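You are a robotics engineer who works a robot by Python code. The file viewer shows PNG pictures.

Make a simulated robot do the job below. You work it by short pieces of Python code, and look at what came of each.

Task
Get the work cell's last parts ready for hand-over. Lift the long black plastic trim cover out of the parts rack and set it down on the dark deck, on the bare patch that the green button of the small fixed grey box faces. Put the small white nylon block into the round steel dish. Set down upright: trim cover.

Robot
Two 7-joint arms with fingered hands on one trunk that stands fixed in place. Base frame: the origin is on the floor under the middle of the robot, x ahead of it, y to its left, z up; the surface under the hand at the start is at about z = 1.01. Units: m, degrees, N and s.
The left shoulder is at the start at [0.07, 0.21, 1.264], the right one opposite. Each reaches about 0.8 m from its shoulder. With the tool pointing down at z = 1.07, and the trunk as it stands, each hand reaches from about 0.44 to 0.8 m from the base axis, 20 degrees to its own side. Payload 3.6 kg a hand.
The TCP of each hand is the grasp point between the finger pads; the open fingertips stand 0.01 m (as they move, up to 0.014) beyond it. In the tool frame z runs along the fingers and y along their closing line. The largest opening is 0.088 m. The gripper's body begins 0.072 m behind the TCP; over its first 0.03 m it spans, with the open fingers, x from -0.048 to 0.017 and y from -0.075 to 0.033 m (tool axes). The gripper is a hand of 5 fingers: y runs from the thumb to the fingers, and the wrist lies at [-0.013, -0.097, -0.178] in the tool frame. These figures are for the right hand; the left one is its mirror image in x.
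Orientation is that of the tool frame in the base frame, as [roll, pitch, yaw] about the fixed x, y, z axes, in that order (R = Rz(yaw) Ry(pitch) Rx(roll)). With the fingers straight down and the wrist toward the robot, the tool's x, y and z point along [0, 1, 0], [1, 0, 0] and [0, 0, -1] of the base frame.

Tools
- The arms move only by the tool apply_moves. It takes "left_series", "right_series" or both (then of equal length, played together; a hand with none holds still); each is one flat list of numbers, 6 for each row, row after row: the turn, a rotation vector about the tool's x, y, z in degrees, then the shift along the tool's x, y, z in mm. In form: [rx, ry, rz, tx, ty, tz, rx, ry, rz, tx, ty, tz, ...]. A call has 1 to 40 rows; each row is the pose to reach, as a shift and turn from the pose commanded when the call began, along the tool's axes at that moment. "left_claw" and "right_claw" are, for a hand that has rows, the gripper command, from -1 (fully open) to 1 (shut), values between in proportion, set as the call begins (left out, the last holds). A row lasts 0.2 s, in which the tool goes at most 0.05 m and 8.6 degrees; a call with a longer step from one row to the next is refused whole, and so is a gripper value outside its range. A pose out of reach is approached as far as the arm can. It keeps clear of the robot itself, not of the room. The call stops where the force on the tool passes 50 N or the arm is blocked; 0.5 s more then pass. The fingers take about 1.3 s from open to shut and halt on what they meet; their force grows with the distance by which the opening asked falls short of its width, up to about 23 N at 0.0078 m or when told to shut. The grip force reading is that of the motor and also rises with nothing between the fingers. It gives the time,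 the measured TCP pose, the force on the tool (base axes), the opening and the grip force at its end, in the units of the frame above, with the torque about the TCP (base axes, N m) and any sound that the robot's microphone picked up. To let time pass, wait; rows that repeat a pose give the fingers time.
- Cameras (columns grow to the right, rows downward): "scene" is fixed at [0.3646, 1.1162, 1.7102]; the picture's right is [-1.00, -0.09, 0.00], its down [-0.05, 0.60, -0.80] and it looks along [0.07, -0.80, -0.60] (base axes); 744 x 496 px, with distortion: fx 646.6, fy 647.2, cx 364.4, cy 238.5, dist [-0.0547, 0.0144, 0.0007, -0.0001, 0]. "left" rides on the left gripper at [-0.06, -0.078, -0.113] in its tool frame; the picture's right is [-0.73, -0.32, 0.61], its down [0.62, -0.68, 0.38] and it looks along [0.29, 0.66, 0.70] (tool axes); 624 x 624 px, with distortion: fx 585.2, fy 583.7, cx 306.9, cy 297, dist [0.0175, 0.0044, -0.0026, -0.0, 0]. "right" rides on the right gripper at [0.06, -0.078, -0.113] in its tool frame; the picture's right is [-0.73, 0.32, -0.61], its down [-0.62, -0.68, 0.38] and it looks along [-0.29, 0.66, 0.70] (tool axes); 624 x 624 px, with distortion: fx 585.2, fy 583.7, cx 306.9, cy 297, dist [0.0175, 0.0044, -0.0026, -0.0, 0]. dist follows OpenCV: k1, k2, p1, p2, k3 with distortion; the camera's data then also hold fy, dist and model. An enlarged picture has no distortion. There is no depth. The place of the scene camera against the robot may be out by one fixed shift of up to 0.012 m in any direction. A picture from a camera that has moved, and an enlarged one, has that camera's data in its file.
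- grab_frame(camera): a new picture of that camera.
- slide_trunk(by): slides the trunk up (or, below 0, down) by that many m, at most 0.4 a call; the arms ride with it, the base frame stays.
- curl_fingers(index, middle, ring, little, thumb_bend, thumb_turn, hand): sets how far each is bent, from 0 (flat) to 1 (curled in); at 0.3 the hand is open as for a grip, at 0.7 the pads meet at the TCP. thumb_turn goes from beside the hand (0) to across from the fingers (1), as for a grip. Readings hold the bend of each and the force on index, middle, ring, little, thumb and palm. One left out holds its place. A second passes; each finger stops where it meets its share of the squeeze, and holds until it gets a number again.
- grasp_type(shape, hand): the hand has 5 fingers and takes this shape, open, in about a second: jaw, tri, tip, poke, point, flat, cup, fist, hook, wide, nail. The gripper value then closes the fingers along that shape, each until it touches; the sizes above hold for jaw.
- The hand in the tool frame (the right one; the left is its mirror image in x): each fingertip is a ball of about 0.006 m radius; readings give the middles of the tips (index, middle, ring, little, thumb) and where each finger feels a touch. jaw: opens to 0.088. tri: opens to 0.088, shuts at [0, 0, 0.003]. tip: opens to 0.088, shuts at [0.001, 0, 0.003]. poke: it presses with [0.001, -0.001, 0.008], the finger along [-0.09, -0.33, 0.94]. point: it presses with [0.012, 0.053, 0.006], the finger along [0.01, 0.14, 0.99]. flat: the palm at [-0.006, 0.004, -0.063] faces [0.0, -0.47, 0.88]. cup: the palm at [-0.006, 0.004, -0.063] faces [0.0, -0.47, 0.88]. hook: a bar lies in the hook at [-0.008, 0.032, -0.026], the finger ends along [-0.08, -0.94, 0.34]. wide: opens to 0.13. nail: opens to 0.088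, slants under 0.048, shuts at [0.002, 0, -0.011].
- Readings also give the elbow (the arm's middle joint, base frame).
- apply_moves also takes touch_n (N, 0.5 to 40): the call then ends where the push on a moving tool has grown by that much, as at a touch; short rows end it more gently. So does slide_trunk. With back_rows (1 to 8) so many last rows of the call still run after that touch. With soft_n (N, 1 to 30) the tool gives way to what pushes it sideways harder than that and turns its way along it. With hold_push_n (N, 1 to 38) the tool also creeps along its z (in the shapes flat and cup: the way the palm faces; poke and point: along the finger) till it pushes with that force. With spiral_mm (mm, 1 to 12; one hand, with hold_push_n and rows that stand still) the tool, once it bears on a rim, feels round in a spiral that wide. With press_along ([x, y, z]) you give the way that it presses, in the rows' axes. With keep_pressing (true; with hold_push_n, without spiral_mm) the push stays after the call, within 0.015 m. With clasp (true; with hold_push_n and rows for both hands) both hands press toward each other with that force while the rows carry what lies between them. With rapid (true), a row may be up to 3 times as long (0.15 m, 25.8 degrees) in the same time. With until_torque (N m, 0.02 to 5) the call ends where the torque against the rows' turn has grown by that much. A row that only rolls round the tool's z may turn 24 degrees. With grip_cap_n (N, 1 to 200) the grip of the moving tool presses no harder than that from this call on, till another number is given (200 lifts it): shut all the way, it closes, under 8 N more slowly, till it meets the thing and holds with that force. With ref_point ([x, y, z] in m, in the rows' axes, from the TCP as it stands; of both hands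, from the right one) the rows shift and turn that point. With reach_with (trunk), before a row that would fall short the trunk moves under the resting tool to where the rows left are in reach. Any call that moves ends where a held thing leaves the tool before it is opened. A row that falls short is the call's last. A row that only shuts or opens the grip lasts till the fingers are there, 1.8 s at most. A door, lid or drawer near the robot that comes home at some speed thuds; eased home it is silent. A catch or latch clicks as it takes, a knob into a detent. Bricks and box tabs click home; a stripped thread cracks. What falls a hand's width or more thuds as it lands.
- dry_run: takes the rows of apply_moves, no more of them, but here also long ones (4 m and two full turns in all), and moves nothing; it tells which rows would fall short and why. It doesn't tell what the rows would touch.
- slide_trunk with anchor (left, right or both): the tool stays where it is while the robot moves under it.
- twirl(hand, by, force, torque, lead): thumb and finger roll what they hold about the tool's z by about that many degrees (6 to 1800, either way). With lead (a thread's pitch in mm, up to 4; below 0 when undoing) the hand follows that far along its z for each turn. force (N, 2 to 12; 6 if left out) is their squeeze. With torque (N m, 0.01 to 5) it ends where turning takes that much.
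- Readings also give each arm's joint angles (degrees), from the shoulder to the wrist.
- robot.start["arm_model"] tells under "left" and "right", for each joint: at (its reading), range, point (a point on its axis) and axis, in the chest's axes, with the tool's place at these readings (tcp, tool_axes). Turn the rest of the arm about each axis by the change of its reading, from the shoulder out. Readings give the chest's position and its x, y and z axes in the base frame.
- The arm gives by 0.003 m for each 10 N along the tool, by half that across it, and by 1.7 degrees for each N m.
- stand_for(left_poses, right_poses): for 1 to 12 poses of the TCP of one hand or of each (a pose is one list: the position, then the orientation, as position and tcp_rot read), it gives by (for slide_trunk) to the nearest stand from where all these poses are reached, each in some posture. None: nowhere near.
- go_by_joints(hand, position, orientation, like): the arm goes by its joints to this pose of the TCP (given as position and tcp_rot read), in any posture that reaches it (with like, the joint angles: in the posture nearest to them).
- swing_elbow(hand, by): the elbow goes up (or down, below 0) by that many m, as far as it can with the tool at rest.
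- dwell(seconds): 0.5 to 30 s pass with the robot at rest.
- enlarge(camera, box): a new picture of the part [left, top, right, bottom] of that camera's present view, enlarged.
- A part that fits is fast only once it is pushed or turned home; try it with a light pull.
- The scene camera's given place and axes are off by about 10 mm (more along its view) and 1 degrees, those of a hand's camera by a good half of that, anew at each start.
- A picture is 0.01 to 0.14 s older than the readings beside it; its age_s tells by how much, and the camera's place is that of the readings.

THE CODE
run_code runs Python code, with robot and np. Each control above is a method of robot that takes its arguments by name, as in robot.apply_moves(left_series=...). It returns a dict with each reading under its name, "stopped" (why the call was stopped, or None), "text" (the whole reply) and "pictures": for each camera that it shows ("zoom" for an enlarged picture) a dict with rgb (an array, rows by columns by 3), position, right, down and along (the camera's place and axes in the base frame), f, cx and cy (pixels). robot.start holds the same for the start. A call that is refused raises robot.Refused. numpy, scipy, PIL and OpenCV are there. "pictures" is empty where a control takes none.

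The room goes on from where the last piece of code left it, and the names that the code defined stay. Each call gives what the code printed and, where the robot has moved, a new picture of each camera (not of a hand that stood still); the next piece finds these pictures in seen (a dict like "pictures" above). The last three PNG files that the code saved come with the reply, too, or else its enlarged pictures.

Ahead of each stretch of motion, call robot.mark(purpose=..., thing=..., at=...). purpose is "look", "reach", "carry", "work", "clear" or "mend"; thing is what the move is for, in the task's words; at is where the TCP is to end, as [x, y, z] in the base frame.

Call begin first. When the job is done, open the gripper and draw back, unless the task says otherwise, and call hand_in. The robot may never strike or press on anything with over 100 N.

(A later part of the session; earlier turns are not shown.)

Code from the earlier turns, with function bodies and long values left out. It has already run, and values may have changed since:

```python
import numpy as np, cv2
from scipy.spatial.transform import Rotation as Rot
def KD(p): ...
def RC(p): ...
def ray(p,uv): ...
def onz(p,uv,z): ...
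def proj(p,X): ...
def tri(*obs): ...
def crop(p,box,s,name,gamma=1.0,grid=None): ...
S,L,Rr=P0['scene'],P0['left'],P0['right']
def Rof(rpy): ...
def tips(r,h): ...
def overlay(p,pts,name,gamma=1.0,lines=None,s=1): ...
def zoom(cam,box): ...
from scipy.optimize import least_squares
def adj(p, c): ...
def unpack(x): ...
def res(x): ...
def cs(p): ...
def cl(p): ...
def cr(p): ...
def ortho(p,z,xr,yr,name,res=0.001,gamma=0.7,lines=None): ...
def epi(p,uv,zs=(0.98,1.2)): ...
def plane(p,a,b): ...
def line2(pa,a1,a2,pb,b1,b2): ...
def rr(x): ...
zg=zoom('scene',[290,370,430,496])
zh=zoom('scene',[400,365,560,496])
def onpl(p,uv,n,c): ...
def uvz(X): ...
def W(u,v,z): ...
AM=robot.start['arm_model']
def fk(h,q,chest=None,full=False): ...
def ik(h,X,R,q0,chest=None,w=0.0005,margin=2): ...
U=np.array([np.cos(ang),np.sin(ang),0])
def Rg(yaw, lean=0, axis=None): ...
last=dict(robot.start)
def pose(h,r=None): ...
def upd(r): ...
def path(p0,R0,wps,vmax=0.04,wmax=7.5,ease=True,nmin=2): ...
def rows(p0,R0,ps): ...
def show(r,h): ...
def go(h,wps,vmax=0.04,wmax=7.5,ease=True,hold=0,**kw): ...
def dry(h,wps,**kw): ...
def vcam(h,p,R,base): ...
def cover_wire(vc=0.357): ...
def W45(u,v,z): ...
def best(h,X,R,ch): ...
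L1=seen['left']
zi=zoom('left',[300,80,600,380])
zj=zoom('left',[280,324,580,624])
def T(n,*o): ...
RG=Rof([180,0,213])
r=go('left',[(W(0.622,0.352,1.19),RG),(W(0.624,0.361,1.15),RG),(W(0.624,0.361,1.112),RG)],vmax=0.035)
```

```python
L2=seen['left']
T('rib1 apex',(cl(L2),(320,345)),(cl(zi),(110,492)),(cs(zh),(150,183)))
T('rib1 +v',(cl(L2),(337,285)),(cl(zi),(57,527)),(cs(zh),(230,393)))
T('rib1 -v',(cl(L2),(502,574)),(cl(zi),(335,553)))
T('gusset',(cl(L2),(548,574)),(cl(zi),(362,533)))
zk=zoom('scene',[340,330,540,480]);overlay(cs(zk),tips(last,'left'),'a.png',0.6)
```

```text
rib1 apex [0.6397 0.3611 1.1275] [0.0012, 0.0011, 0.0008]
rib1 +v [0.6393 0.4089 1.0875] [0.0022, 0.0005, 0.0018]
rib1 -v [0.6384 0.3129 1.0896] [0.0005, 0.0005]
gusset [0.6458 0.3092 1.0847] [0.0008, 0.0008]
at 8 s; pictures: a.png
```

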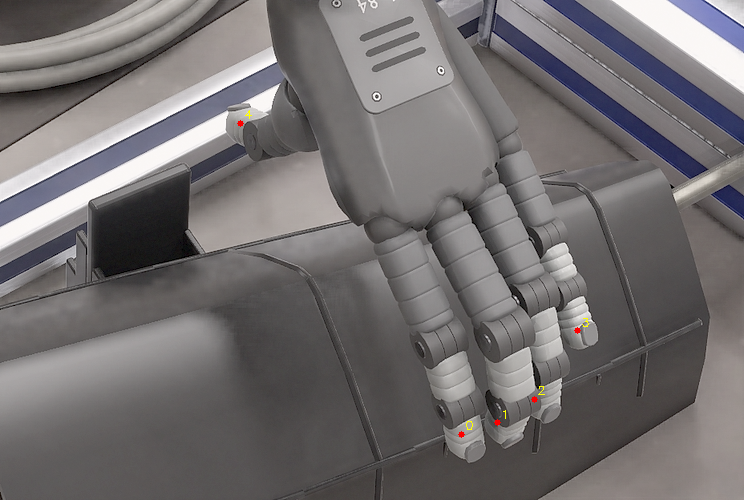

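```python
r=go('left',[(W(0.625,0.361,1.068),RG)],vmax=0.012,touch_n=5)
print(uvz(r['left_position']))
if r['stopped'] is None:
    r=upd(robot.apply_moves(left_series=[0]*6*3,left_claw=1));show(r,'left');print(r['text'])
    print([uvz(t) for t in tips(r,'left')])
```

```text
t 10.2 stopped None
  position [0.3176, 0.6496, 1.0674]
  tcp_rot [-180.0, -0.3, -146.9]
  force [0.1, -0.2, 0.1]
  moment [0.0, 0.02, 0.0]
  finger_gap 0.1299
  finger_force 0.1
  finger forces [0.0, 0.0, 0.0, 0.0, 0.1, 0.0]
  joint angles [-17.2, 127.4, -29.4, 93.4, 96.3, -65.0, 126.5]
  elbow [0.1464, 0.464, 1.4211]
[0.6266 0.3609 1.0674]
t 12.4 stopped None
  position [0.3174, 0.649, 1.0669]
  tcp_rot [180.0, -0.2, -146.8]
  force [-0.2, 0.5, 2.5]
  moment [-0.02, -0.04, -0.12]
  finger_gap 0.0959
  finger_force 22.6
  finger forces [14.3, 7.0, 2.2, 0.0, 22.7, 0.0]
  joint angles [-17.1, 127.5, -29.4, 93.4, 96.2, -64.9, 126.4]
  elbow [0.1464, 0.4612, 1.4262]
clock: 12.4
left_position: [0.3174, 0.649, 1.0669]
left_tcp_rot: [180.0, -0.2, -146.8]
left_force: [-0.2, 0.5, 2.5]
left_mean force: [-0.34, 0.12, 0.55]
left_moment: [-0.02, -0.04, -0.12]
left_finger_gap: 0.0959
left_finger_force: 22.6
left_shape: wide
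left_bend: [0.32, 0.32, 0.34, 0.37, 0.04, 0.97]
left_finger forces: [14.3, 7.0, 2.2, 0.0, 22.7, 0.0]
left_fingertips: [[-0.0051, 0.0502, 0.0015], [0.0097, 0.047, 0.0044], [0.0227, 0.0467, -0.0002], [0.0361, 0.043, -0.0131], [-0.0007, -0.0588, -0.0028]]
left_touch: [[-0.0058, 0.0438, -0.0149], [0.0098, 0.0444, 0.0041], [0.0231, 0.0428, 0.0002], -, [-0.0002, -0.0531, -0.0146]]
left_joint angles: [-17.1, 127.5, -29.4, 93.4, 96.2, -64.9, 126.4]
left_elbow: [0.1464, 0.4612, 1.4262]
right_position: [0.4571, 0.0719, 1.264]
right_tcp_rot: [-179.9, 0.0, 90.1]
right_force: [0.1, -0.4, -0.4]
right_mean force: [-0.02, -0.16, -0.09]
right_moment: [-0.02, 0.01, 0.0]
right_finger_gap: 0.0875
right_finger_force: 0.0
right_shape: jaw
right_bend: [0.3, 0.3, 0.3, 0.3, 0.3, 0.97]
right_finger forces: [0.0, 0.0, 0.0, 0.0, 0.1, 0.0]
right_fingertips: [[0.0059, 0.0488, 0.002], [-0.009, 0.0499, 0.0033], [-0.0233, 0.05, -0.0011], [-0.0365, 0.0477, -0.0162], [0.0002, -0.0502, 0.001]]
right_joint angles: [130.5, 9.0, -99.1, 99.2, 92.0, -80.9, 89.8]
right_elbow: [0.3064, -0.2298, 1.4587]
left joints allow a turn about the tool's z of: [170.0, -50.0]
trunk travel left (down, up): [-0.8, 0.14]
chest position: [0.0036, 0.0018, 1.2646]
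chest axes: [[1.0, -0.0001, -0.002], [0.0001, 1.0, -0.0013], [0.002, 0.0013, 1.0]]
[array([0.6318, 0.4107, 1.0654]), array([0.617 , 0.4077, 1.0625]), array([0.604 , 0.4076, 1.0672]), array([0.5906, 0.4041, 1.0801]), array([0.6259, 0.3018, 1.0697])]
at 12 s; pictures: scene, left
```

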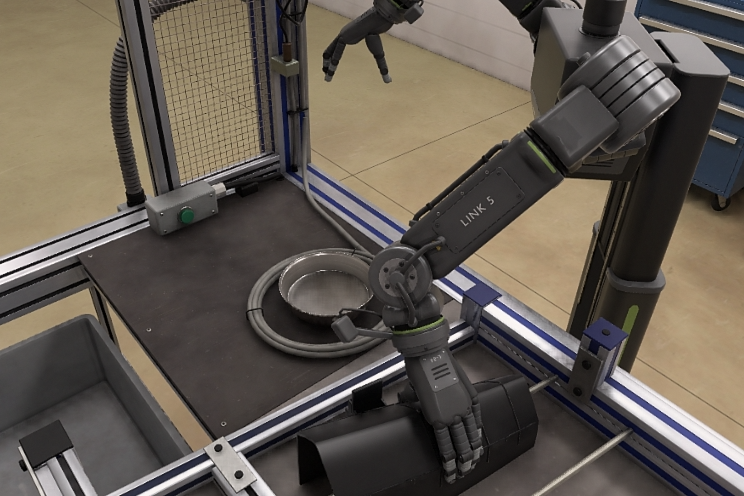

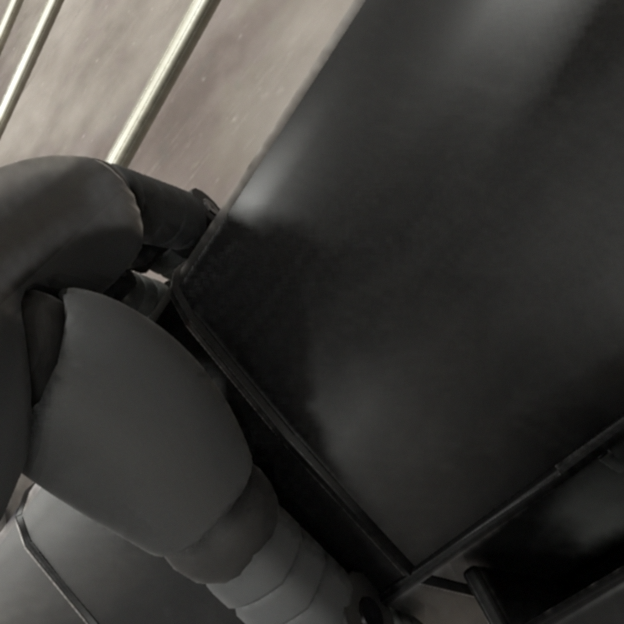

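```python
L3=seen['left'];S3=seen['scene'];grip=dict(last)
PLACE=W45(0.675,-0.305,1.07)
robot.mark(purpose='carry',thing='long black plastic trim cover',at=[float(x) for x in PLACE])
p,R=pose('left')
ps=[(p+[0,0,dz],R) for dz in (0.003,0.009,0.018,0.030,0.045,0.060,0.074,0.085,0.091,0.093,0.093,0.093)]
r=upd(robot.apply_moves(left_series=rows(p,R,ps)));show(r,'left');print(r['left_touch'],r.get('left_mean force'))
```

```text
t 14.9 stopped None
  position [0.3184, 0.6484, 1.1623]
  tcp_rot [180.0, -0.2, -146.9]
  force [0.4, 0.0, -2.1]
  moment [0.03, 0.03, -0.01]
  finger_gap 0.0913
  finger_force 23.2
  finger forces [20.6, 9.6, 2.9, 0.8, 33.5, 0.0]
  joint angles [-7.1, 134.6, -31.0, 92.0, 103.0, -72.5, 116.2]
  elbow [0.1204, 0.4409, 1.4659]
[[-0.0064, 0.0418, -0.0126], [0.009, 0.0419, 0.0039], [0.0217, 0.0409, 0.0015], [0.0348, 0.0369, -0.0083], [-0.002, -0.0539, -0.0119]] [-0.09, -0.12, -1.59]
at 15 s; pictures: scene, left
```

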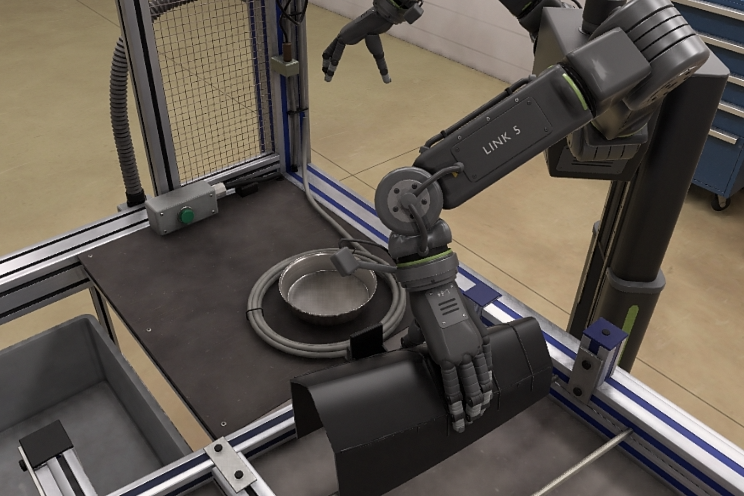

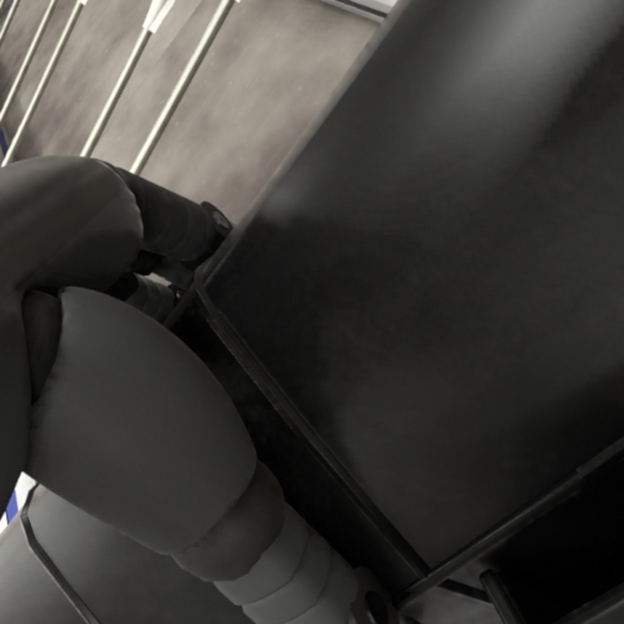

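```python
L4=seen['left'];S4=seen['scene']
zm=zoom('scene',[270,310,430,496]);zn=zoom('scene',[420,300,580,450])
overlay(zm,None,'a.png',0.5);overlay(zn,None,'b.png',0.5);overlay(L4,None,'c.png',0.5)
```

```text
at 15 s; pictures: a.png, b.png, c.png
```

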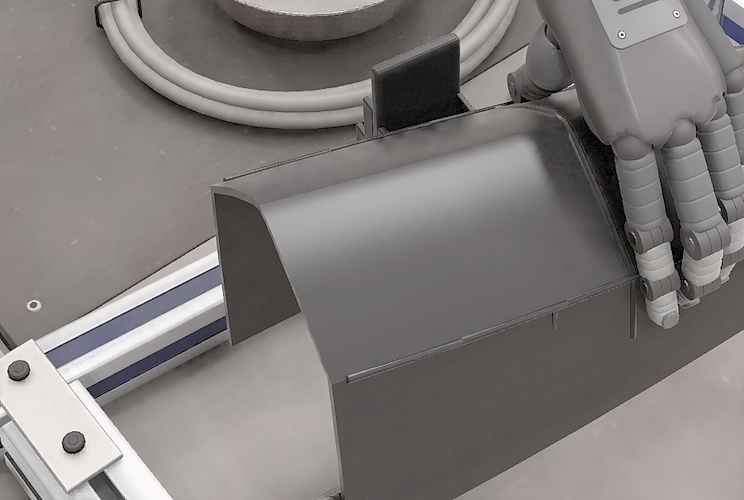

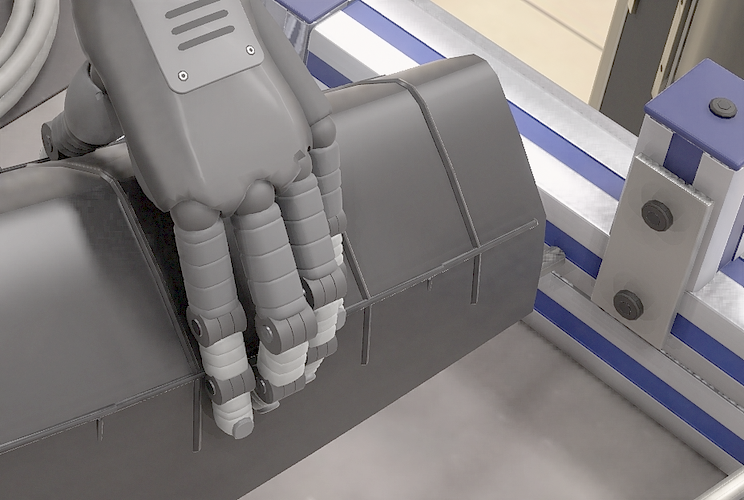

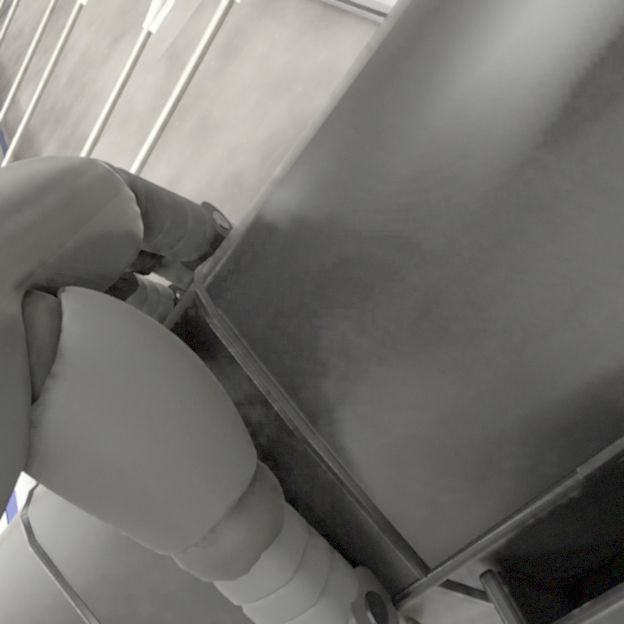

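```python
M={'fb':W(0.7664,0.3077,1.0095),'fs':W(0.7658,0.3102,1.1136),'fl':W(0.76,0.3097,1.1137),'tf':W(0.6842,0.291,1.1158),'tn':W(0.6463,0.2917,1.1151),
 'a1':W(0.6397,0.3608,1.127),'a3':W(0.5205,0.3632,1.1054),'p1':W(0.640,0.4092,1.087),'p2':W(0.571,0.4071,1.0724),'p3':W(0.5193,0.4041,1.0626),
 'm1':W(0.639,0.3125,1.0885),'g':W(0.6458,0.3092,1.0847),'nb':onz(cs(zh),(588,326),1.0095)}
def fitpose(obs,x0=None):
    c0=W(0.625,0.361,1.0095)
    def f(x):
        R=Rot.from_rotvec(x[:3]).as_matrix()
        return np.concatenate([(proj(p,R@(M[k]-c0)+x[3:])[0]-uv)/sg for k,p,uv,sg in obs])
    s=least_squares(f,x0,x_scale=0.01);return Rot.from_rotvec(s.x[:3]).as_matrix(),s.x[3:],s.fun
c0=W(0.625,0.361,1.0095)
obs=[('fb',cs(zm),(231,345),2),('fs',cs(zm),(211,186),2),('fl',cs(zm),(224,179),2),('tf',cs(zm),(373,69),2),('tn',cs(zm),(458,35),2),('a1',cs(zn),(115,181),3),
     ('p1',cs(zn),(198,376),2),('p2',cs(zn),(368,303),2),('p3',cs(zn),(477,249),2),('a3',cs(zn),(420,98),3),('nb',cs(zn),(532,311),2),
     ('a1',cl(L4),(198,281),10),('m1',cl(L4),(428,580),8),('g',cl(L4),(488,574),8)]
Rc,tc,f=fitpose(obs,np.r_[0,0,0,c0+[0,0,0.09]])
rv=np.degrees(Rot.from_matrix(Rc).as_rotvec());print('rot about U,V,Z',uvz(rv),'shift',uvz(tc-c0));print(f.round(1))
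```

```text
rot about U,V,Z [-1.0737  2.7959  1.1265] shift [-0.0011 -0.0064  0.0927]
[-0.3 -0.8  0.4  0.9  0.6  0.7  1.3 -0.6 -0.5 -0.3 -0.1  0.3  0.  -0.8 -0.8  0.8  0.8  1.4 -2.7 -3.4  0.3  0.8 -0.2 -0.5  0.1 -0.4 -0.5  0.4]
at 15 s; pictures: none, as the robot has not moved
```

```python
p4,R4=pose('left')
Rct=R4.T@Rc; tct=R4.T@(tc-p4)
def tool_for(Rw,tw):
    Rt=Rw@Rct.T; return tw-Rt@tct,Rt
Rz=lambda a:Rot.from_euler('z',a,degrees=True).as_matrix()
CP=W45(0.668,-0.311,1.0095)
Pp,Rp=tool_for(Rz(-168),CP);print(Pp,Rot.from_matrix(Rp).as_euler('xyz',degrees=True))
def cw():
    secs=[(0.484,0.363,0.041,1.055,1.098),(0.57,0.3617,0.046,1.0725,1.114),(0.64,0.3605,0.049,1.087,1.127),(0.766,0.358,0.05,1.113,1.151)]
    S_=[[W(u,vc-w,1.0095),W(u,vc-w,zs),W(u,vc,zr),W(u,vc+w,zs),W(u,vc+w,1.0095)] for u,vc,w,zs,zr in secs]
    tw=[[W(0.644,0.31,z),W(0.644,0.272,z),W(0.686,0.272,z),W(0.686,0.31,z)] for z in (1.037,1.07)]
    return S_+[[s[i] for s in S_] for i in range(5)]+tw
def cwp(Rw,tw): return [[(Rw@(np.array(x)-c0)+tw) for x in ln] for ln in cw()]
ortho(cs(S),1.0095,(0.35,0.95),(-0.05,0.6),'a.png',res=0.0007,lines=cwp(Rz(-168),CP))
def tw_(a,xy,zb): return tool_for(Rz(a),np.array([xy[0],xy[1],zb]))
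wps=[tw_(-40,(0.40,0.575),1.112),tw_(-85,(0.505,0.47),1.112),tw_(-130,(0.60,0.365),1.108),tw_(-163,(0.672,0.275),1.095),tw_(-168,CP[:2],1.065),tw_(-168,CP[:2],1.04)]
r=dry('left',wps,vmax=0.03,wmax=6.5)
```

```text
[0.6951 0.25   1.0698] [178.8546   2.5673  43.9496]
30 left hand would fall short: row 28, 29, 30 (row 28: joint 1, 2 at its end (1 is at the shoulder); short by 0.029 m and 3.0 degrees; another posture of the arm reaches the last pose; with reach_with the robot looks for a place from which the rows are in reach)
left fingertips at the last pose, as now bent (base frame): [[0.724, 0.21, 1.098], [0.731, 0.223, 1.095], [0.74, 0.234, 1.097], [0.747, 0.246, 1.11], [0.651, 0.292, 1.1]]
at 15 s; pictures: scene, a.png
```

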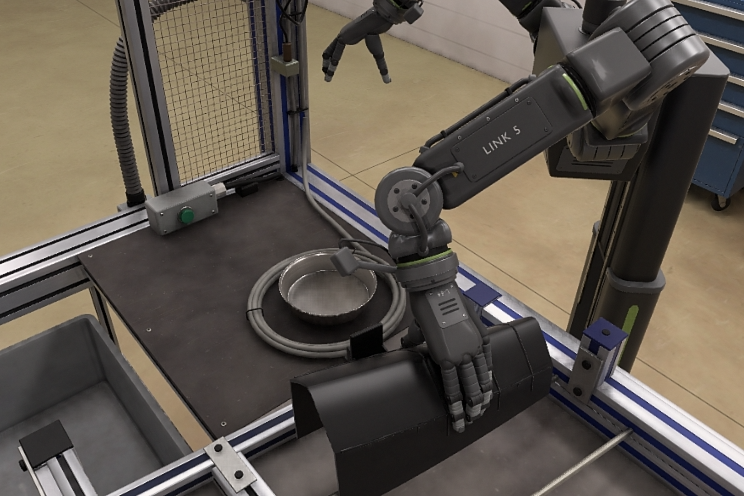

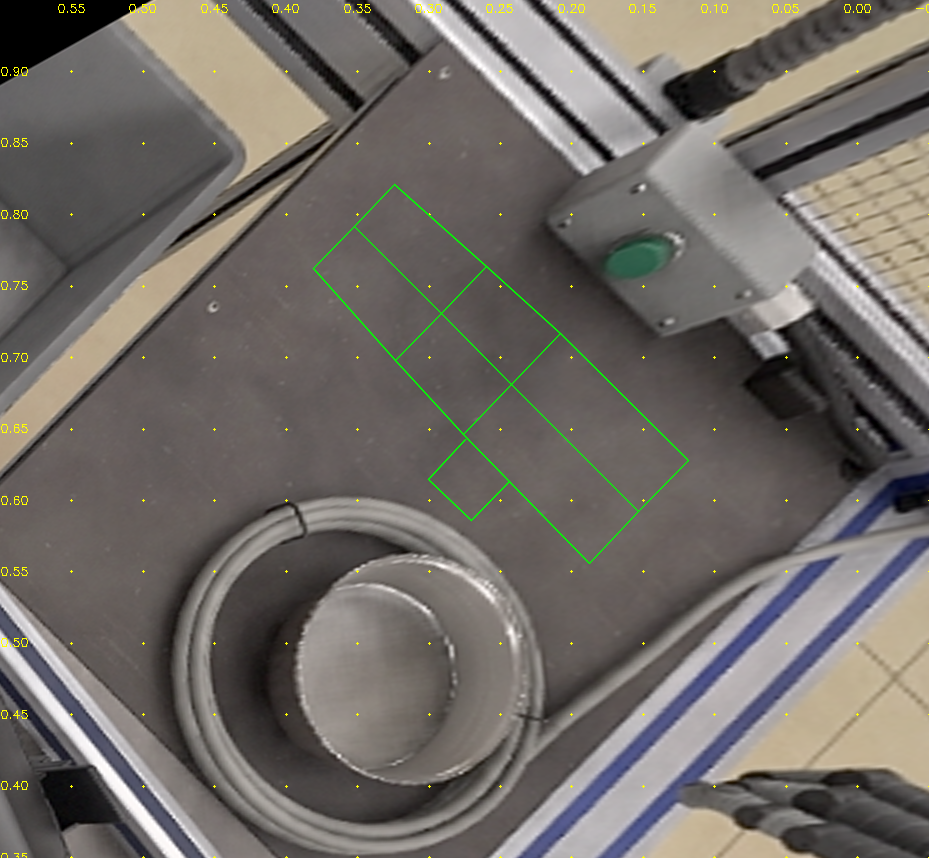

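```python
CP=W45(0.668,-0.306,1.0095)
Pp,Rp=tool_for(Rz(-168),CP)
qn=np.array(last['left_joint angles']);ch0=np.array(last['chest position'])
print(fk('left',qn,ch0)[0],last['left_position'])
for dz in (-0.15,-0.1,-0.05,0,0.05,0.1):
    o=[]
    for z in (0,0.05):
        q,e,a=ik('left',Pp+[0,0,z],Rp,np.array([-55,140,30,50,140,-50,-45.]),ch0+[0,0,dz],margin=1);o.append((q.round(0),round(float(e),3),round(float(a),1)))
    print(dz,o)
# joint-linear carry to the other posture
def simjoint(qa,qb,ch,n=12,pr=True):
    out=[]
    for t in np.linspace(0,1,n+1):
        X,R=fk('left',qa+(qb-qa)*t,ch);Rw=R@Rct;tw=X+R@tct
        P=np.concatenate([np.array(l) for l in cwp(Rw,tw)])
        tilt=np.degrees(np.arccos(np.clip(Rw[2,2],-1,1)))
        out.append((X,tilt,P[:,2].min(),P[np.argmin(P[:,2])],np.degrees(np.arctan2(*(Rw@U)[[1,0]]))))
        if pr: print(round(t,2),X,'tilt %.0f'%tilt,'low',out[-1][3],'hd %.0f'%out[-1][4])
    return out
qb,e,a=ik('left',Pp+[0,0,0.08],Rp,np.array([80,32,-61,45,88,-73,-35.]),ch0);print(qb,e,a)
simjoint(qn,qb,ch0);
```

```text
[0.3159 0.648  1.1645] [0.3184, 0.6484, 1.1623]
-0.15 [(array([-65., 146.,  59.,  49., 142., -60., -42.]), 0.013, 3.6), (array([-65., 146.,  71.,  45., 133., -67., -38.]), 0.016, 4.7)]
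-0.1 [(array([-65., 146.,  49.,  53., 151., -52., -46.]), 0.013, 3.4), (array([-65., 146.,  59.,  49., 142., -60., -42.]), 0.013, 3.6)]
-0.05 [(array([-65., 146.,  41.,  59., 159., -43., -52.]), 0.017, 4.2), (array([-65., 146.,  49.,  53., 151., -52., -46.]), 0.013, 3.4)]
0 [(array([-65., 146.,  35.,  65., 163., -33., -55.]), 0.028, 5.9), (array([-65., 146.,  41.,  59., 159., -43., -52.]), 0.017, 4.2)]
0.05 [(array([-65., 146.,  30.,  72., 163., -24., -55.]), 0.045, 8.5), (array([-65., 146.,  35.,  65., 163., -33., -55.]), 0.028, 5.9)]
0.1 [(array([-65., 146.,  26.,  78., 163., -15., -55.]), 0.068, 11.0), (array([-65., 146.,  30.,  72., 163., -24., -55.]), 0.045, 8.5)]
[ 85.8066  29.5694 -58.7334  39.6511  90.5489 -76.94   -39.0664] 1.9844337760369824e-07 6.766751080211502e-05
0.0 [0.3159 0.648  1.1645] tilt 3 low [0.4048 0.762  1.0971] hd 35
0.08 [0.3091 0.6591 1.1401] tilt 11 low [0.412  0.7503 1.0593] hd 28
0.17 [0.3111 0.6613 1.1095] tilt 20 low [0.4286 0.7241 1.0218] hd 19
0.25 [0.3237 0.6542 1.0763] tilt 27 low [0.4539 0.6837 0.9891] hd 8
0.33 [0.3474 0.6376 1.0444] tilt 33 low [0.4855 0.6308 0.9648] hd -4
0.42 [0.3816 0.6117 1.0178] tilt 37 low [0.2494 0.6467 0.9384] hd -17
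0.5 [0.4244 0.5773 0.9998] tilt 39 low [0.3119 0.6366 0.9058] hd -31
0.58 [0.4731 0.5354 0.9931] tilt 39 low [0.3897 0.6163 0.8858] hd -46
0.67 [0.5245 0.487  0.9993] tilt 36 low [0.4791 0.5844 0.8833] hd -63
0.75 [0.5752 0.4334 1.0188] tilt 30 low [0.5741 0.5398 0.9019] hd -82
0.83 [0.6218 0.3759 1.0514] tilt 22 low [0.6675 0.482  0.9434] hd -101
0.92 [0.6614 0.3156 1.0957] tilt 12 low [0.7513 0.4108 1.0071] hd -118
1.0 [0.6915 0.2535 1.1498] tilt 0 low [0.5526 0.1914 1.0895] hd -134
at 15 s; pictures: none, as the robot has not moved
```

```python
seedA=np.array([-55,140,30,50,140,-50,-45.])
for a in (-168,-158,-148):
  for cen in (W45(0.668,-0.306,1.0095),W45(0.655,-0.295,1.0095)):
    P_,R_=tool_for(Rz(a),cen);o=[]
    for dz in (-0.1,-0.05,0):
        q,e,an=ik('left',P_,R_,seedA,ch0+[0,0,dz],margin=1);o.append((q.round(0).tolist(),round(float(e),3),round(float(an),1)))
    print(a,cen[:2],o)
print()
# self-motion at poses on the way, for q2 fixed
def ik_fix(X,R,q0,ch,idx,val):
    rg=np.array(AM['left']['range'],float);lo,hi=rg[:,0]+1,rg[:,1]-1
    def f(q):
        x,r=fk('left',q,ch);return np.r_[(x-X)*10,Rot.from_matrix(r@R.T).as_rotvec()*2,(q[idx]-val)*0.03]
    s=least_squares(f,np.clip(q0,lo+.01,hi-.01),bounds=(lo,hi),x_scale=30,max_nfev=50);return s.x,np.linalg.norm(s.fun)
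for dz in (0,0.13):
  for nm,(P_,R_) in {'now':(p4,R4),'w1':wps[0],'w2':wps[1]}.items():
    print('dz',dz,nm)
    for br,q2 in (('up',120),('dn',60)):
      for q1 in ((-50,-20,10,40) if br=='up' else (70,100,130,160)):
        q,c=ik_fix(P_,R_,np.array([q1,q2,-30-q1*0.7,85,90,-70,qn[6]-{'now':0,'w1':40,'w2':80}[nm]]),ch0+[0,0,dz],0,q1)
        if c<0.02: print('   ',br,q.round(0))
```

```text
-168 [0.6887 0.256 ] [([-65.0, 146.0, 49.0, 53.0, 151.0, -52.0, -46.0], 0.013, 3.4), ([-65.0, 146.0, 41.0, 59.0, 159.0, -43.0, -52.0], 0.017, 4.2), ([-65.0, 146.0, 35.0, 65.0, 163.0, -33.0, -55.0], 0.028, 5.9)]
-168 [0.6718 0.2546] [([-65.0, 146.0, 50.0, 53.0, 150.0, -55.0, -46.0], 0.004, 1.0), ([-65.0, 146.0, 41.0, 59.0, 159.0, -45.0, -51.0], 0.008, 2.0), ([-65.0, 146.0, 34.0, 66.0, 163.0, -35.0, -55.0], 0.018, 4.0)]
-158 [0.6887 0.256 ] [([-65.0, 146.0, 51.0, 55.0, 143.0, -49.0, -32.0], 0.006, 1.6), ([-65.0, 146.0, 42.0, 60.0, 151.0, -39.0, -37.0], 0.011, 2.5), ([-65.0, 146.0, 34.0, 67.0, 159.0, -29.0, -43.0], 0.021, 4.2)]
-158 [0.6718 0.2546] [([-62.0, 146.0, 47.0, 57.0, 146.0, -49.0, -33.0], 0.0, 0.0), ([-65.0, 146.0, 42.0, 61.0, 150.0, -41.0, -36.0], 0.001, 0.2), ([-65.0, 146.0, 34.0, 67.0, 158.0, -31.0, -43.0], 0.011, 2.2)]
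-148 [0.6887 0.256 ] [([-65.0, 146.0, 53.0, 57.0, 132.0, -47.0, -17.0], 0.001, 0.2), ([-65.0, 146.0, 43.0, 62.0, 139.0, -36.0, -19.0], 0.005, 1.2), ([-65.0, 146.0, 35.0, 69.0, 145.0, -25.0, -22.0], 0.016, 2.9)]
-148 [0.6718 0.2546] [([-58.0, 146.0, 42.0, 64.0, 140.0, -42.0, -17.0], 0.0, 0.0), ([-62.0, 146.0, 39.0, 66.0, 141.0, -35.0, -19.0], 0.0, 0.0), ([-65.0, 146.0, 36.0, 69.0, 144.0, -27.0, -22.0], 0.005, 1.0)]

dz 0 now
dz 0 w1
    up [ 10. 116. -17. 106.  74. -78.  98.]
dz 0 w2
    up [-50.  99.  60. 104.  66. -76.  62.]
    up [-20. 107.  22. 104.  73. -66.  66.]
    dn [ 130.   81. -120.  104.   66.  -76.   62.]
dz 0.13 now
    up [-20. 120. -25.  92.  89. -67. 130.]
dz 0.13 w1
    up [-20. 127. -22. 107.  69. -50. 123.]
    up [ 10. 100. -27. 107.  55. -76. 107.]
dz 0.13 w2
    up [-50. 101.  36. 105.  55. -57.  77.]
    up [ 40.  80. -43. 105.  49. -69.  66.]
    dn [ 70.  83. -77. 105.  51. -65.  70.]
    dn [ 100.   82. -110.  105.   53.  -62.   73.]
    dn [ 130.   79. -144.  105.   55.  -57.   77.]
at 15 s; pictures: none, as the robot has not moved
```

```python
def manifold_up(P_,R_,ch,q7):
    out=[]
    for q2 in (100,110,120,130,140):
        bestc=None
        for q1 in (-30,10):
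            q,c=ik_fix(P_,R_,np.array([q1,q2,0,100,90,-60,q7]),ch,1,q2)
            if c<0.01: bestc=q;break
        if bestc is not None: out.append(bestc)
    return out
goalP=Pp+[0,0,0.09]
for dz in (0,0.1):
    ch=ch0+[0,0,dz]
    goals=[]
    for q1 in (60,80,100,120):
        q,c=ik_fix(goalP,Rp,np.array([q1,32,-61,45,88,-73,-35.]),ch,0,q1)
        if c<0.01: goals.append(q)
    print('dz',dz,'goals',[g.round(0).tolist() for g in goals])
    for nm,(P_,R_),q7 in (('w1',wps[0],100),('w2',wps[1],60),('w3',wps[2],10)):
        for qa in manifold_up(P_,R_,ch,q7):
            s=[]
            for g in goals:
                o=simjoint(qa,g,ch,pr=False);s.append((round(max(x[1] for x in o)),round(float(min(x[2] for x in o)),3)))
            print('  ',nm,qa.round(0),s)
```

```text
dz 0 goals [[100.0, 31.0, -99.0, 39.0, 125.0, -66.0, -43.0]]
   w1 [  7. 120. -18. 106.  77. -74.  99.] [(40, 0.878)]
   w1 [  1. 130. -21. 106.  85. -63. 101.] [(39, 0.865)]
   w1 [ -5. 140. -26. 106.  93. -51. 102.] [(38, 0.854)]
   w2 [-44. 100.  53. 104.  67. -75.  62.] [(38, 0.84)]
   w2 [-17. 110.  17. 104.  75. -63.  66.] [(34, 0.867)]
   w2 [-13. 120.   5. 104.  81. -53.  69.] [(32, 0.87)]
   w2 [-13. 130.  -4. 104.  88. -43.  70.] [(31, 0.869)]
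   w2 [-14. 140. -11. 104.  97. -32.  70.] [(29, 0.867)]
   w3 [-54. 120.  52.  85. 101. -48.  14.] [(31, 0.852)]
   w3 [-40. 130.  26.  85. 121. -36.   7.] [(29, 0.866)]
   w3 [-35. 140.  11.  85. 145. -28.  -8.] [(29, 0.872)]
dz 0.1 goals [[80.0, 32.0, -70.0, 41.0, 101.0, -65.0, -43.0], [100.0, 29.0, -130.0, 41.0, 157.0, -51.0, -57.0]]
   w1 [  1. 110. -21. 108.  63. -71. 109.] [(30, 0.946), (51, 0.861)]
   w1 [ -8. 120. -21. 108.  69. -60. 114.] [(29, 0.934), (51, 0.846)]
   w1 [-16. 130. -24. 108.  74. -50. 119.] [(28, 0.924), (49, 0.833)]
   w1 [-22. 140. -28. 108.  80. -38. 122.] [(26, 0.917), (47, 0.821)]
   w2 [-47. 100.  38. 106.  58. -61.  73.] [(26, 0.904), (47, 0.821)]
   w2 [-29. 110.  12. 106.  63. -51.  80.] [(22, 0.928), (43, 0.832)]
   w2 [-26. 120.   1. 106.  66. -42.  86.] [(20, 0.934), (41, 0.832)]
   w2 [-27. 130.  -6. 106.  68. -32.  93.] [(18, 0.936), (38, 0.83)]
   w2 [-29. 140. -13. 106.  67. -22. 102.] [(16, 0.939), (36, 0.825)]
   w3 [-64. 120.  48.  87.  96. -35.  18.] [(18, 0.914), (35, 0.825)]
   w3 [-51. 130.  24.  87. 115. -22.  11.] [(16, 0.933), (32, 0.835)]
   w3 [-47. 140.   9.  87. 148. -14. -12.] [(17, 0.944), (31, 0.844)]
at 15 s; pictures: none, as the robot has not moved
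```

```python
def wp(s,zb=1.115):
    # s: 0 at rack .. 1 over the patch
    xy=tc[:2]+(CP[:2]-tc[:2])*s; return tw_(-168*min(1,s/0.92),xy,zb)
import time;t0=time.time()
for dz in (0,0.07,0.13):
    ch=ch0+[0,0,dz]
    for s in (0.3,0.4,0.5):
        P_,R_=wp(s);q7=116-170*s+10
        ups=manifold_up(P_,R_,ch,q7)
        dns=[]
        for s2 in (s,s+0.1):
          P2,R2=wp(s2)
          for q1 in (0,25,50,80,110):
            q,c=ik_fix(P2,R2,np.array([q1,78,-5-q1,105,55,-70,q7]),ch,0,q1)
            if c<0.01 and q[1]<89: dns.append((s2,q))
        print('dz',dz,'s',s,'dn',[(round(a,1),q.round(0).tolist()) for a,q in dns][:10])
        for qa in ups:
            if qa[1]>135 or not dns: continue
            sc=[]
            for s2,g in dns:
                o=simjoint(qa,g,ch,n=6,pr=False);sc.append((round(float(min(x[2] for x in o)),3),round(max(x[1] for x in o)),round(s2,1),round(g[0])))
            print('     ',qa.round(0),max(sc))
print(time.time()-t0)
```

```text
dz 0 s 0.3 dn []
dz 0 s 0.4 dn [(0.5, [110.0, 82.0, -97.0, 106.0, 66.0, -78.0, 56.0])]
      [ -9. 100.  17. 110.  66. -80.  74.] (1.074, 6, 0.5, 110)
      [ -2. 110.   3. 110.  72. -70.  78.] (1.06, 8, 0.5, 110)
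      [ -2. 120.  -4. 110.  78. -60.  81.] (1.046, 10, 0.5, 110)
      [ -5. 130. -10. 110.  84. -49.  83.] (1.032, 12, 0.5, 110)
dz 0 s 0.5 dn [(0.5, [110.0, 82.0, -97.0, 106.0, 66.0, -78.0, 56.0]), (0.6, [80.0, 75.0, -63.0, 100.0, 70.0, -76.0, 38.0]), (0.6, [110.0, 76.0, -99.0, 100.0, 75.0, -68.0, 40.0])]
      [-41. 100.  51. 106.  70. -73.  58.] (1.078, 5, 0.5, 110)
      [-16. 110.  17. 106.  77. -61.  62.] (1.068, 7, 0.6, 80)
      [-11. 120.   5. 106.  83. -51.  65.] (1.063, 7, 0.6, 80)
      [-11. 130.  -4. 106.  90. -40.  66.] (1.057, 8, 0.6, 80)
dz 0.07 s 0.3 dn [(0.4, [50.0, 88.0, -47.0, 112.0, 54.0, -80.0, 75.0]), (0.4, [80.0, 88.0, -77.0, 112.0, 55.0, -79.0, 76.0]), (0.4, [110.0, 88.0, -108.0, 112.0, 55.0, -79.0, 76.0])]
      [ 10. 100. -15. 112.  59. -80.  94.] (1.108, 1, 0.4, 50)
      [  1. 110. -13. 112.  64. -70.  99.] (1.104, 2, 0.4, 50)
      [ -5. 120. -15. 112.  69. -60. 104.] (1.102, 2, 0.4, 50)
      [-11. 130. -18. 112.  73. -50. 108.] (1.099, 2, 0.4, 50)
dz 0.07 s 0.4 dn [(0.4, [50.0, 88.0, -47.0, 112.0, 54.0, -80.0, 75.0]), (0.4, [80.0, 88.0, -77.0, 112.0, 55.0, -79.0, 76.0]), (0.4, [110.0, 88.0, -108.0, 112.0, 55.0, -79.0, 76.0]), (0.5, [50.0, 81.0, -43.0, 109.0, 56.0, -75.0, 58.0]), (0.5, [80.0, 84.0, -77.0, 109.0, 59.0, -71.0, 61.0]), (0.5, [110.0, 83.0, -109.0, 109.0, 61.0, -68.0, 63.0])]
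      [-10. 100.   6. 112.  60. -70.  82.] (1.11, 1, 0.4, 50)
      [ -9. 110.  -3. 112.  64. -61.  87.] (1.108, 1, 0.4, 50)
      [-11. 120.  -8. 112.  68. -52.  92.] (1.107, 1, 0.4, 50)
      [-14. 130. -13. 112.  71. -42.  97.] (1.105, 2, 0.4, 50)
dz 0.07 s 0.5 dn [(0.5, [50.0, 81.0, -43.0, 109.0, 56.0, -75.0, 58.0]), (0.5, [80.0, 84.0, -77.0, 109.0, 59.0, -71.0, 61.0]), (0.5, [110.0, 83.0, -109.0, 109.0, 61.0, -68.0, 63.0]), (0.6, [50.0, 72.0, -39.0, 102.0, 61.0, -72.0, 38.0]), (0.6, [80.0, 77.0, -76.0, 102.0, 66.0, -63.0, 42.0]), (0.6, [110.0, 77.0, -111.0, 102.0, 70.0, -57.0, 45.0])]
      [-39. 100.  36. 109.  63. -63.  66.] (1.106, 1, 0.5, 50)
      [-22. 110.  11. 109.  68. -52.  71.] (1.105, 1, 0.5, 50)
      [-19. 120.   1. 109.  72. -42.  76.] (1.103, 2, 0.5, 50)
      [-20. 130.  -6. 109.  75. -32.  81.] (1.101, 2, 0.5, 50)
dz 0.13 s 0.3 dn [(0.4, [25.0, 86.0, -31.0, 111.0, 48.0, -74.0, 80.0]), (0.4, [50.0, 87.0, -57.0, 111.0, 49.0, -72.0, 81.0]), (0.4, [80.0, 88.0, -88.0, 111.0, 49.0, -71.0, 82.0]), (0.4, [110.0, 88.0, -119.0, 111.0, 50.0, -70.0, 83.0])]
      [ -5. 100. -11. 112.  53. -72. 102.] (1.112, 1, 0.4, 25)
      [-12. 110. -11. 112.  58. -63. 108.] (1.111, 1, 0.4, 25)
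      [-18. 120. -14. 112.  61. -54. 114.] (1.111, 0, 0.4, 25)
      [-23. 130. -18. 112.  64. -44. 121.] (1.11, 1, 0.4, 25)
dz 0.13 s 0.4 dn [(0.4, [25.0, 86.0, -31.0, 111.0, 48.0, -74.0, 80.0]), (0.4, [50.0, 87.0, -57.0, 111.0, 49.0, -72.0, 81.0]), (0.4, [80.0, 88.0, -88.0, 111.0, 49.0, -71.0, 82.0]), (0.4, [110.0, 88.0, -119.0, 111.0, 50.0, -70.0, 83.0]), (0.5, [25.0, 76.0, -24.0, 108.0, 48.0, -71.0, 58.0]), (0.5, [50.0, 82.0, -55.0, 108.0, 51.0, -65.0, 64.0]), (0.5, [80.0, 83.0, -88.0, 108.0, 53.0, -62.0, 67.0]), (0.5, [110.0, 82.0, -120.0, 108.0, 54.0, -59.0, 70.0])]
      [-24. 100.   9. 111.  53. -63.  89.] (1.114, 0, 0.4, 25)
      [-21. 110.  -1. 111.  56. -55.  96.] (1.114, 1, 0.4, 25)
      [-23. 120.  -7. 111.  58. -46. 104.] (1.114, 2, 0.4, 25)
      [-26. 130. -12. 111.  58. -37. 112.] (1.114, 3, 0.4, 25)
dz 0.13 s 0.5 dn [(0.5, [25.0, 76.0, -24.0, 108.0, 48.0, -71.0, 58.0]), (0.5, [50.0, 82.0, -55.0, 108.0, 51.0, -65.0, 64.0]), (0.5, [80.0, 83.0, -88.0, 108.0, 53.0, -62.0, 67.0]), (0.5, [110.0, 82.0, -120.0, 108.0, 54.0, -59.0, 70.0]), (0.6, [25.0, 55.0, -9.0, 102.0, 45.0, -79.0, 28.0]), (0.6, [50.0, 74.0, -51.0, 102.0, 58.0, -61.0, 42.0]), (0.6, [80.0, 77.0, -87.0, 102.0, 61.0, -54.0, 47.0]), (0.6, [110.0, 75.0, -122.0, 102.0, 64.0, -47.0, 52.0])]
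      [-52. 100.  40. 108.  56. -56.  72.] (1.112, 2, 0.5, 25)
      [-34. 110.  13. 108.  58. -46.  80.] (1.112, 2, 0.5, 25)
      [-31. 120.   2. 108.  59. -37.  88.] (1.112, 3, 0.5, 25)
      [-31. 130.  -5. 108.  58. -28.  99.] (1.112, 5, 0.5, 25)
6.370967626571655
at 15 s; pictures: none, as the robot has not moved
```

```python
for dz,s,q1,zb in ((0.07,0.5,50,1.125),(0.08,0.55,55,1.125),(0.08,0.6,60,1.125)):
    ch=ch0+[0,0,dz];P2,R2=wp(s,zb)
    g,c=ik_fix(P2,R2,np.array([q1,78,-5-q1,105,55,-70,55]),ch,0,q1);print(dz,s,g.round(1),round(c,4))
    simjoint(qn,g,ch,n=8)
    q=g.copy();o=[]
    for s2,zb2 in ((0.7,1.115),(0.85,1.10),(1,1.07),(1,1.0095)):
        q,e,a=ik('left',*wp(s2,zb2),q,ch);o.append((q.round(0).tolist(),round(float(e),3)))
    print(o)
```

```text
0.07 0.5 [ 50.   80.8 -41.3 108.4  57.1 -76.6  57.1] 0.0
0.0 [0.3159 0.648  1.2345] tilt 3 low [0.4048 0.762  1.1671] hd 35
0.12 [0.3106 0.6431 1.2094] tilt 8 low [0.414  0.736  1.1311] hd 26
0.25 [0.3161 0.6315 1.1845] tilt 12 low [0.433  0.699  1.0997] hd 16
0.38 [0.3318 0.6137 1.1628] tilt 15 low [0.46   0.6528 1.0763] hd 4
0.5 [0.3568 0.5905 1.1472] tilt 16 low [0.4921 0.5992 1.0632] hd -8
0.62 [0.3893 0.5622 1.1399] tilt 15 low [0.5266 0.5406 1.0617] hd -20
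0.75 [0.4271 0.5293 1.1431] tilt 12 low [0.5607 0.4792 1.072 ] hd -33
0.88 [0.4673 0.4923 1.158 ] tilt 7 low [0.4537 0.5558 1.0926] hd -45
1.0 [0.5068 0.4516 1.1853] tilt 0 low [0.6195 0.3561 1.125 ] hd -57
[([58.0, 64.0, -44.0, 93.0, 69.0, -70.0, 17.0], 0.0), ([65.0, 47.0, -45.0, 71.0, 79.0, -73.0, -20.0], 0.0), ([74.0, 29.0, -49.0, 41.0, 83.0, -72.0, -43.0], 0.0), ([69.0, 26.0, -49.0, 36.0, 84.0, -67.0, -49.0], 0.0)]
0.08 0.55 [ 55.   78.2 -47.5 105.8  59.3 -71.6  49.2] 0.0
0.0 [0.3159 0.648  1.2445] tilt 3 low [0.4048 0.762  1.1771] hd 35
0.12 [0.3092 0.645  1.2174] tilt 8 low [0.4135 0.7364 1.1387] hd 26
0.25 [0.3145 0.6339 1.1895] tilt 13 low [0.4333 0.6977 1.1043] hd 15
0.38 [0.3316 0.6152 1.1644] tilt 16 low [0.4618 0.6476 1.0782] hd 3
0.5 [0.3592 0.5897 1.1459] tilt 18 low [0.4958 0.5884 1.0634] hd -11
0.62 [0.3955 0.558  1.1367] tilt 17 low [0.5316 0.5231 1.0612] hd -24
0.75 [0.4376 0.5207 1.1394] tilt 14 low [0.412  0.5759 1.0702] hd -38
0.88 [0.4822 0.4785 1.1553] tilt 8 low [0.4219 0.6075 1.0865] hd -53
1.0 [0.5256 0.4317 1.1853] tilt 0 low [0.6218 0.3196 1.125 ] hd -66
[([59.0, 65.0, -48.0, 93.0, 69.0, -67.0, 17.0], 0.0), ([66.0, 48.0, -50.0, 71.0, 82.0, -69.0, -19.0], 0.0), ([73.0, 29.0, -51.0, 41.0, 84.0, -71.0, -43.0], 0.0), ([69.0, 26.0, -51.0, 35.0, 85.0, -65.0, -50.0], 0.0)]
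0.08 0.6 [ 60.   75.  -51.9 102.3  63.1 -68.5  39.8] 0.0
0.0 [0.3159 0.648  1.2445] tilt 3 low [0.4048 0.762  1.1771] hd 35
0.12 [0.3085 0.6461 1.2159] tilt 9 low [0.4138 0.7357 1.1364] hd 25
0.25 [0.3143 0.6347 1.1856] tilt 15 low [0.4349 0.694  1.0999] hd 14
0.38 [0.3332 0.6146 1.1583] tilt 18 low [0.4654 0.6392 1.0725] hd 0
0.5 [0.364  0.5866 1.1382] tilt 20 low [0.5011 0.5741 1.0578] hd -14
0.62 [0.404  0.5515 1.1287] tilt 19 low [0.5377 0.5025 1.0569] hd -29
0.75 [0.4501 0.5102 1.1325] tilt 16 low [0.3665 0.6219 1.0579] hd -44
0.88 [0.4983 0.4635 1.1512] tilt 9 low [0.4557 0.5972 1.0784] hd -60
1.0 [0.5443 0.4118 1.1853] tilt 0 low [0.6215 0.2859 1.125 ] hd -76
[([62.0, 66.0, -52.0, 93.0, 71.0, -65.0, 18.0], 0.0), ([68.0, 49.0, -53.0, 71.0, 84.0, -68.0, -19.0], 0.0), ([74.0, 29.0, -54.0, 41.0, 87.0, -70.0, -43.0], 0.0), ([70.0, 26.0, -53.0, 35.0, 87.0, -65.0, -50.0], 0.0)]
at 15 s; pictures: none, as the robot has not moved
```

```python
robot.mark(purpose='carry',thing='long black plastic trim cover',at=[float(x) for x in Pp])
r=upd(robot.slide_trunk(by=0.07));show(r,'left')
w=[wp(0.2,1.15),wp(0.42,1.125)]
d=dry('left',w,vmax=0.03,wmax=6.5)
if 'every row is in reach' in d['text'] and r['left_finger_gap']>0.085:
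    r=go('left',w,vmax=0.03,wmax=6.5);print(r['left_touch'],r['chest position'])
```

```text
t 16.2 stopped None
  position [0.3171, 0.6495, 1.2294]
  tcp_rot [179.9, -0.2, -146.9]
  force [-0.1, -0.8, -2.0]
  moment [0.03, 0.05, 0.0]
  finger_gap 0.0919
  finger_force 22.8
  finger forces [17.9, 10.0, 3.1, 1.3, 31.6, 0.1]
  joint angles [-7.3, 134.9, -31.2, 92.0, 103.4, -72.2, 116.1]
  elbow [0.1202, 0.437, 1.5353]
14 every row is in reach
left fingertips at the last pose, as now bent (base frame): [[0.514, 0.513, 1.187], [0.502, 0.52, 1.184], [0.491, 0.529, 1.186], [0.478, 0.535, 1.199], [0.435, 0.438, 1.189]]
t 19.5 stopped None
  position [0.4772, 0.4834, 1.1866]
  tcp_rot [178.8, 2.5, 135.0]
  force [0.7, 0.6, -1.2]
  moment [-0.02, 0.01, 0.01]
  finger_gap 0.0916
  finger_force 23.1
  finger forces [16.8, 9.4, 2.9, 1.2, 29.6, 0.1]
  joint angles [-11.8, 128.3, -10.7, 111.9, 73.5, -43.2, 90.6]
  elbow [0.1339, 0.4548, 1.5126]
[[-0.0058, 0.0418, -0.012], [0.0088, 0.0421, 0.0044], [0.0218, 0.0401, 0.0011], [0.0353, 0.0361, -0.0087], [-0.002, -0.0542, -0.0123]] [0.005, 0.002, 1.3342]
at 20 s; pictures: scene, right, left
```

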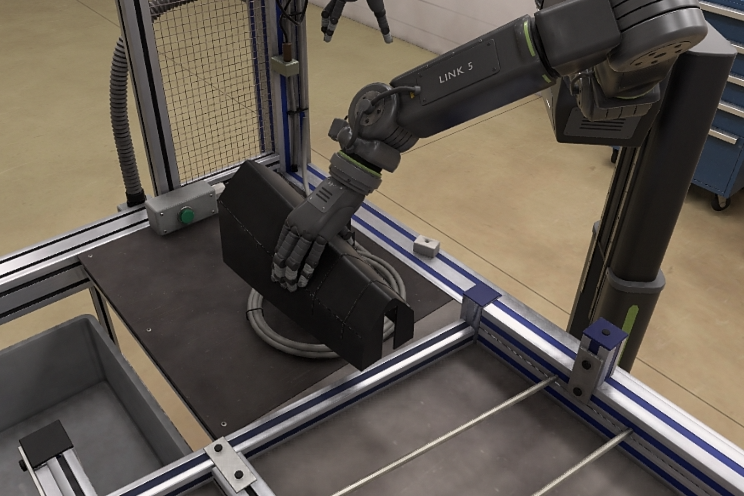

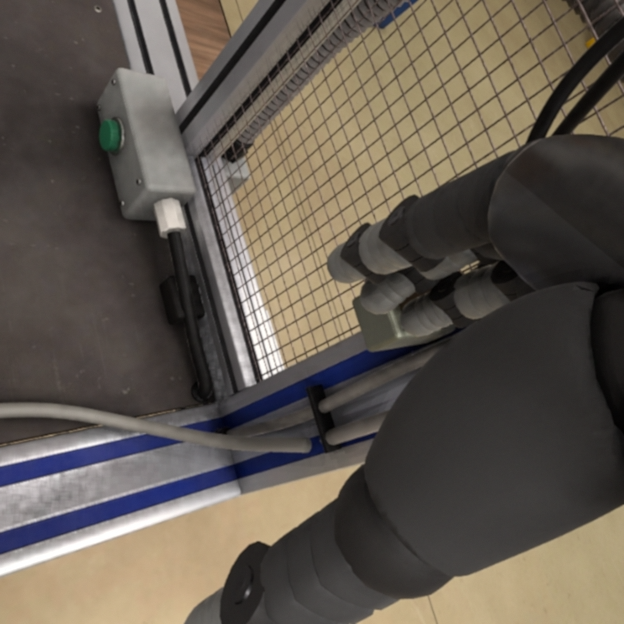

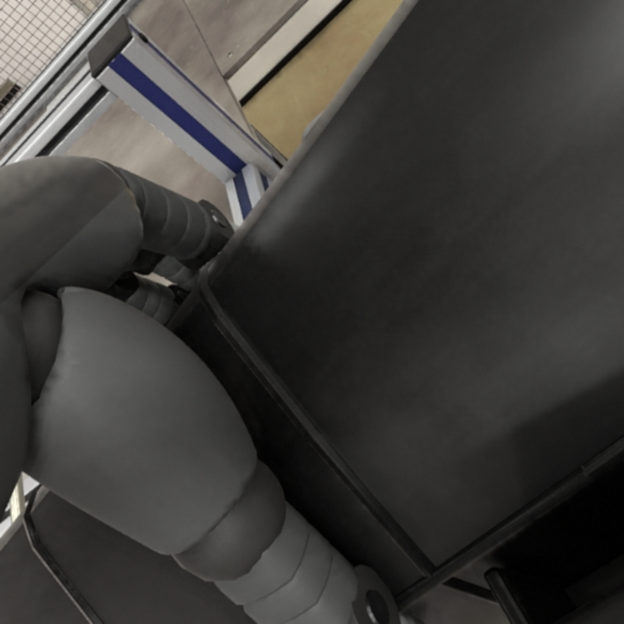

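```python
qn=np.array(last['left_joint angles']);ch=np.array(last['chest position'])
P2,R2=wp(0.53,1.125)
g,c=ik_fix(P2,R2,np.array([55,78,-50,105,55,-70,55]),ch,0,55);print(g.round(1),c)
o=simjoint(qn,g,ch,n=8)
if c<0.01 and max(x[1] for x in o)<8 and min(x[2] for x in o)>1.09:
    r=upd(robot.go_by_joints(hand='left',position=[float(x) for x in P2],orientation=[float(x) for x in Rot.from_matrix(R2).as_euler('xyz',degrees=True)],like=[float(x) for x in g]));show(r,'left');print(r['left_touch'])
    w=[wp(0.75,1.115),wp(0.93,1.09),wp(1,1.06),wp(1,1.035)]
    dry('left',w+[wp(1,1.0)],vmax=0.03,wmax=6.5)
```

```text
[ 55.   79.7 -46.  107.   59.3 -74.2  52. ] 8.459634298614161e-13
0.0 [0.4764 0.4797 1.1897] tilt 0 low [0.5413 0.3422 1.1292] hd -43
0.12 [0.4632 0.5066 1.1964] tilt 1 low [0.3306 0.568  1.1338] hd -41
0.25 [0.4532 0.5233 1.1951] tilt 2 low [0.3204 0.5829 1.131 ] hd -41
0.38 [0.4488 0.5298 1.1887] tilt 2 low [0.3168 0.59   1.1237] hd -41
0.5 [0.4513 0.5266 1.1803] tilt 2 low [0.3775 0.6499 1.1142] hd -43
0.62 [0.4608 0.5148 1.1733] tilt 3 low [0.3937 0.6412 1.1062] hd -47
0.75 [0.4763 0.4953 1.1705] tilt 3 low [0.4189 0.6266 1.1035] hd -51
0.88 [0.4961 0.4698 1.174 ] tilt 2 low [0.4513 0.6069 1.1091] hd -57
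1.0 [0.5181 0.4397 1.1853] tilt 0 low [0.6212 0.3339 1.125 ] hd -63
t 21.8 stopped None
  position [0.517, 0.4407, 1.1866]
  tcp_rot [179.1, 2.6, 115.3]
  force [0.0, 0.0, -2.5]
  moment [0.05, -0.03, -0.03]
  finger_gap 0.0915
  finger_force 22.9
  finger forces [16.5, 9.3, 2.8, 1.0, 28.8, 0.0]
  joint angles [51.1, 78.8, -41.3, 107.3, 58.4, -75.6, 51.9]
  elbow [0.1429, 0.5062, 1.3043]
[[-0.0057, 0.0416, -0.012], [0.0097, 0.042, 0.0039], [0.022, 0.0402, 0.0005], [0.0359, 0.0358, -0.009], [-0.0019, -0.054, -0.0109]]
17 every row is in reach
left fingertips at the last pose, as now bent (base frame): [[0.723, 0.214, 1.058], [0.73, 0.226, 1.056], [0.74, 0.237, 1.058], [0.746, 0.25, 1.07], [0.65, 0.294, 1.061]]
at 22 s; pictures: scene, left
```

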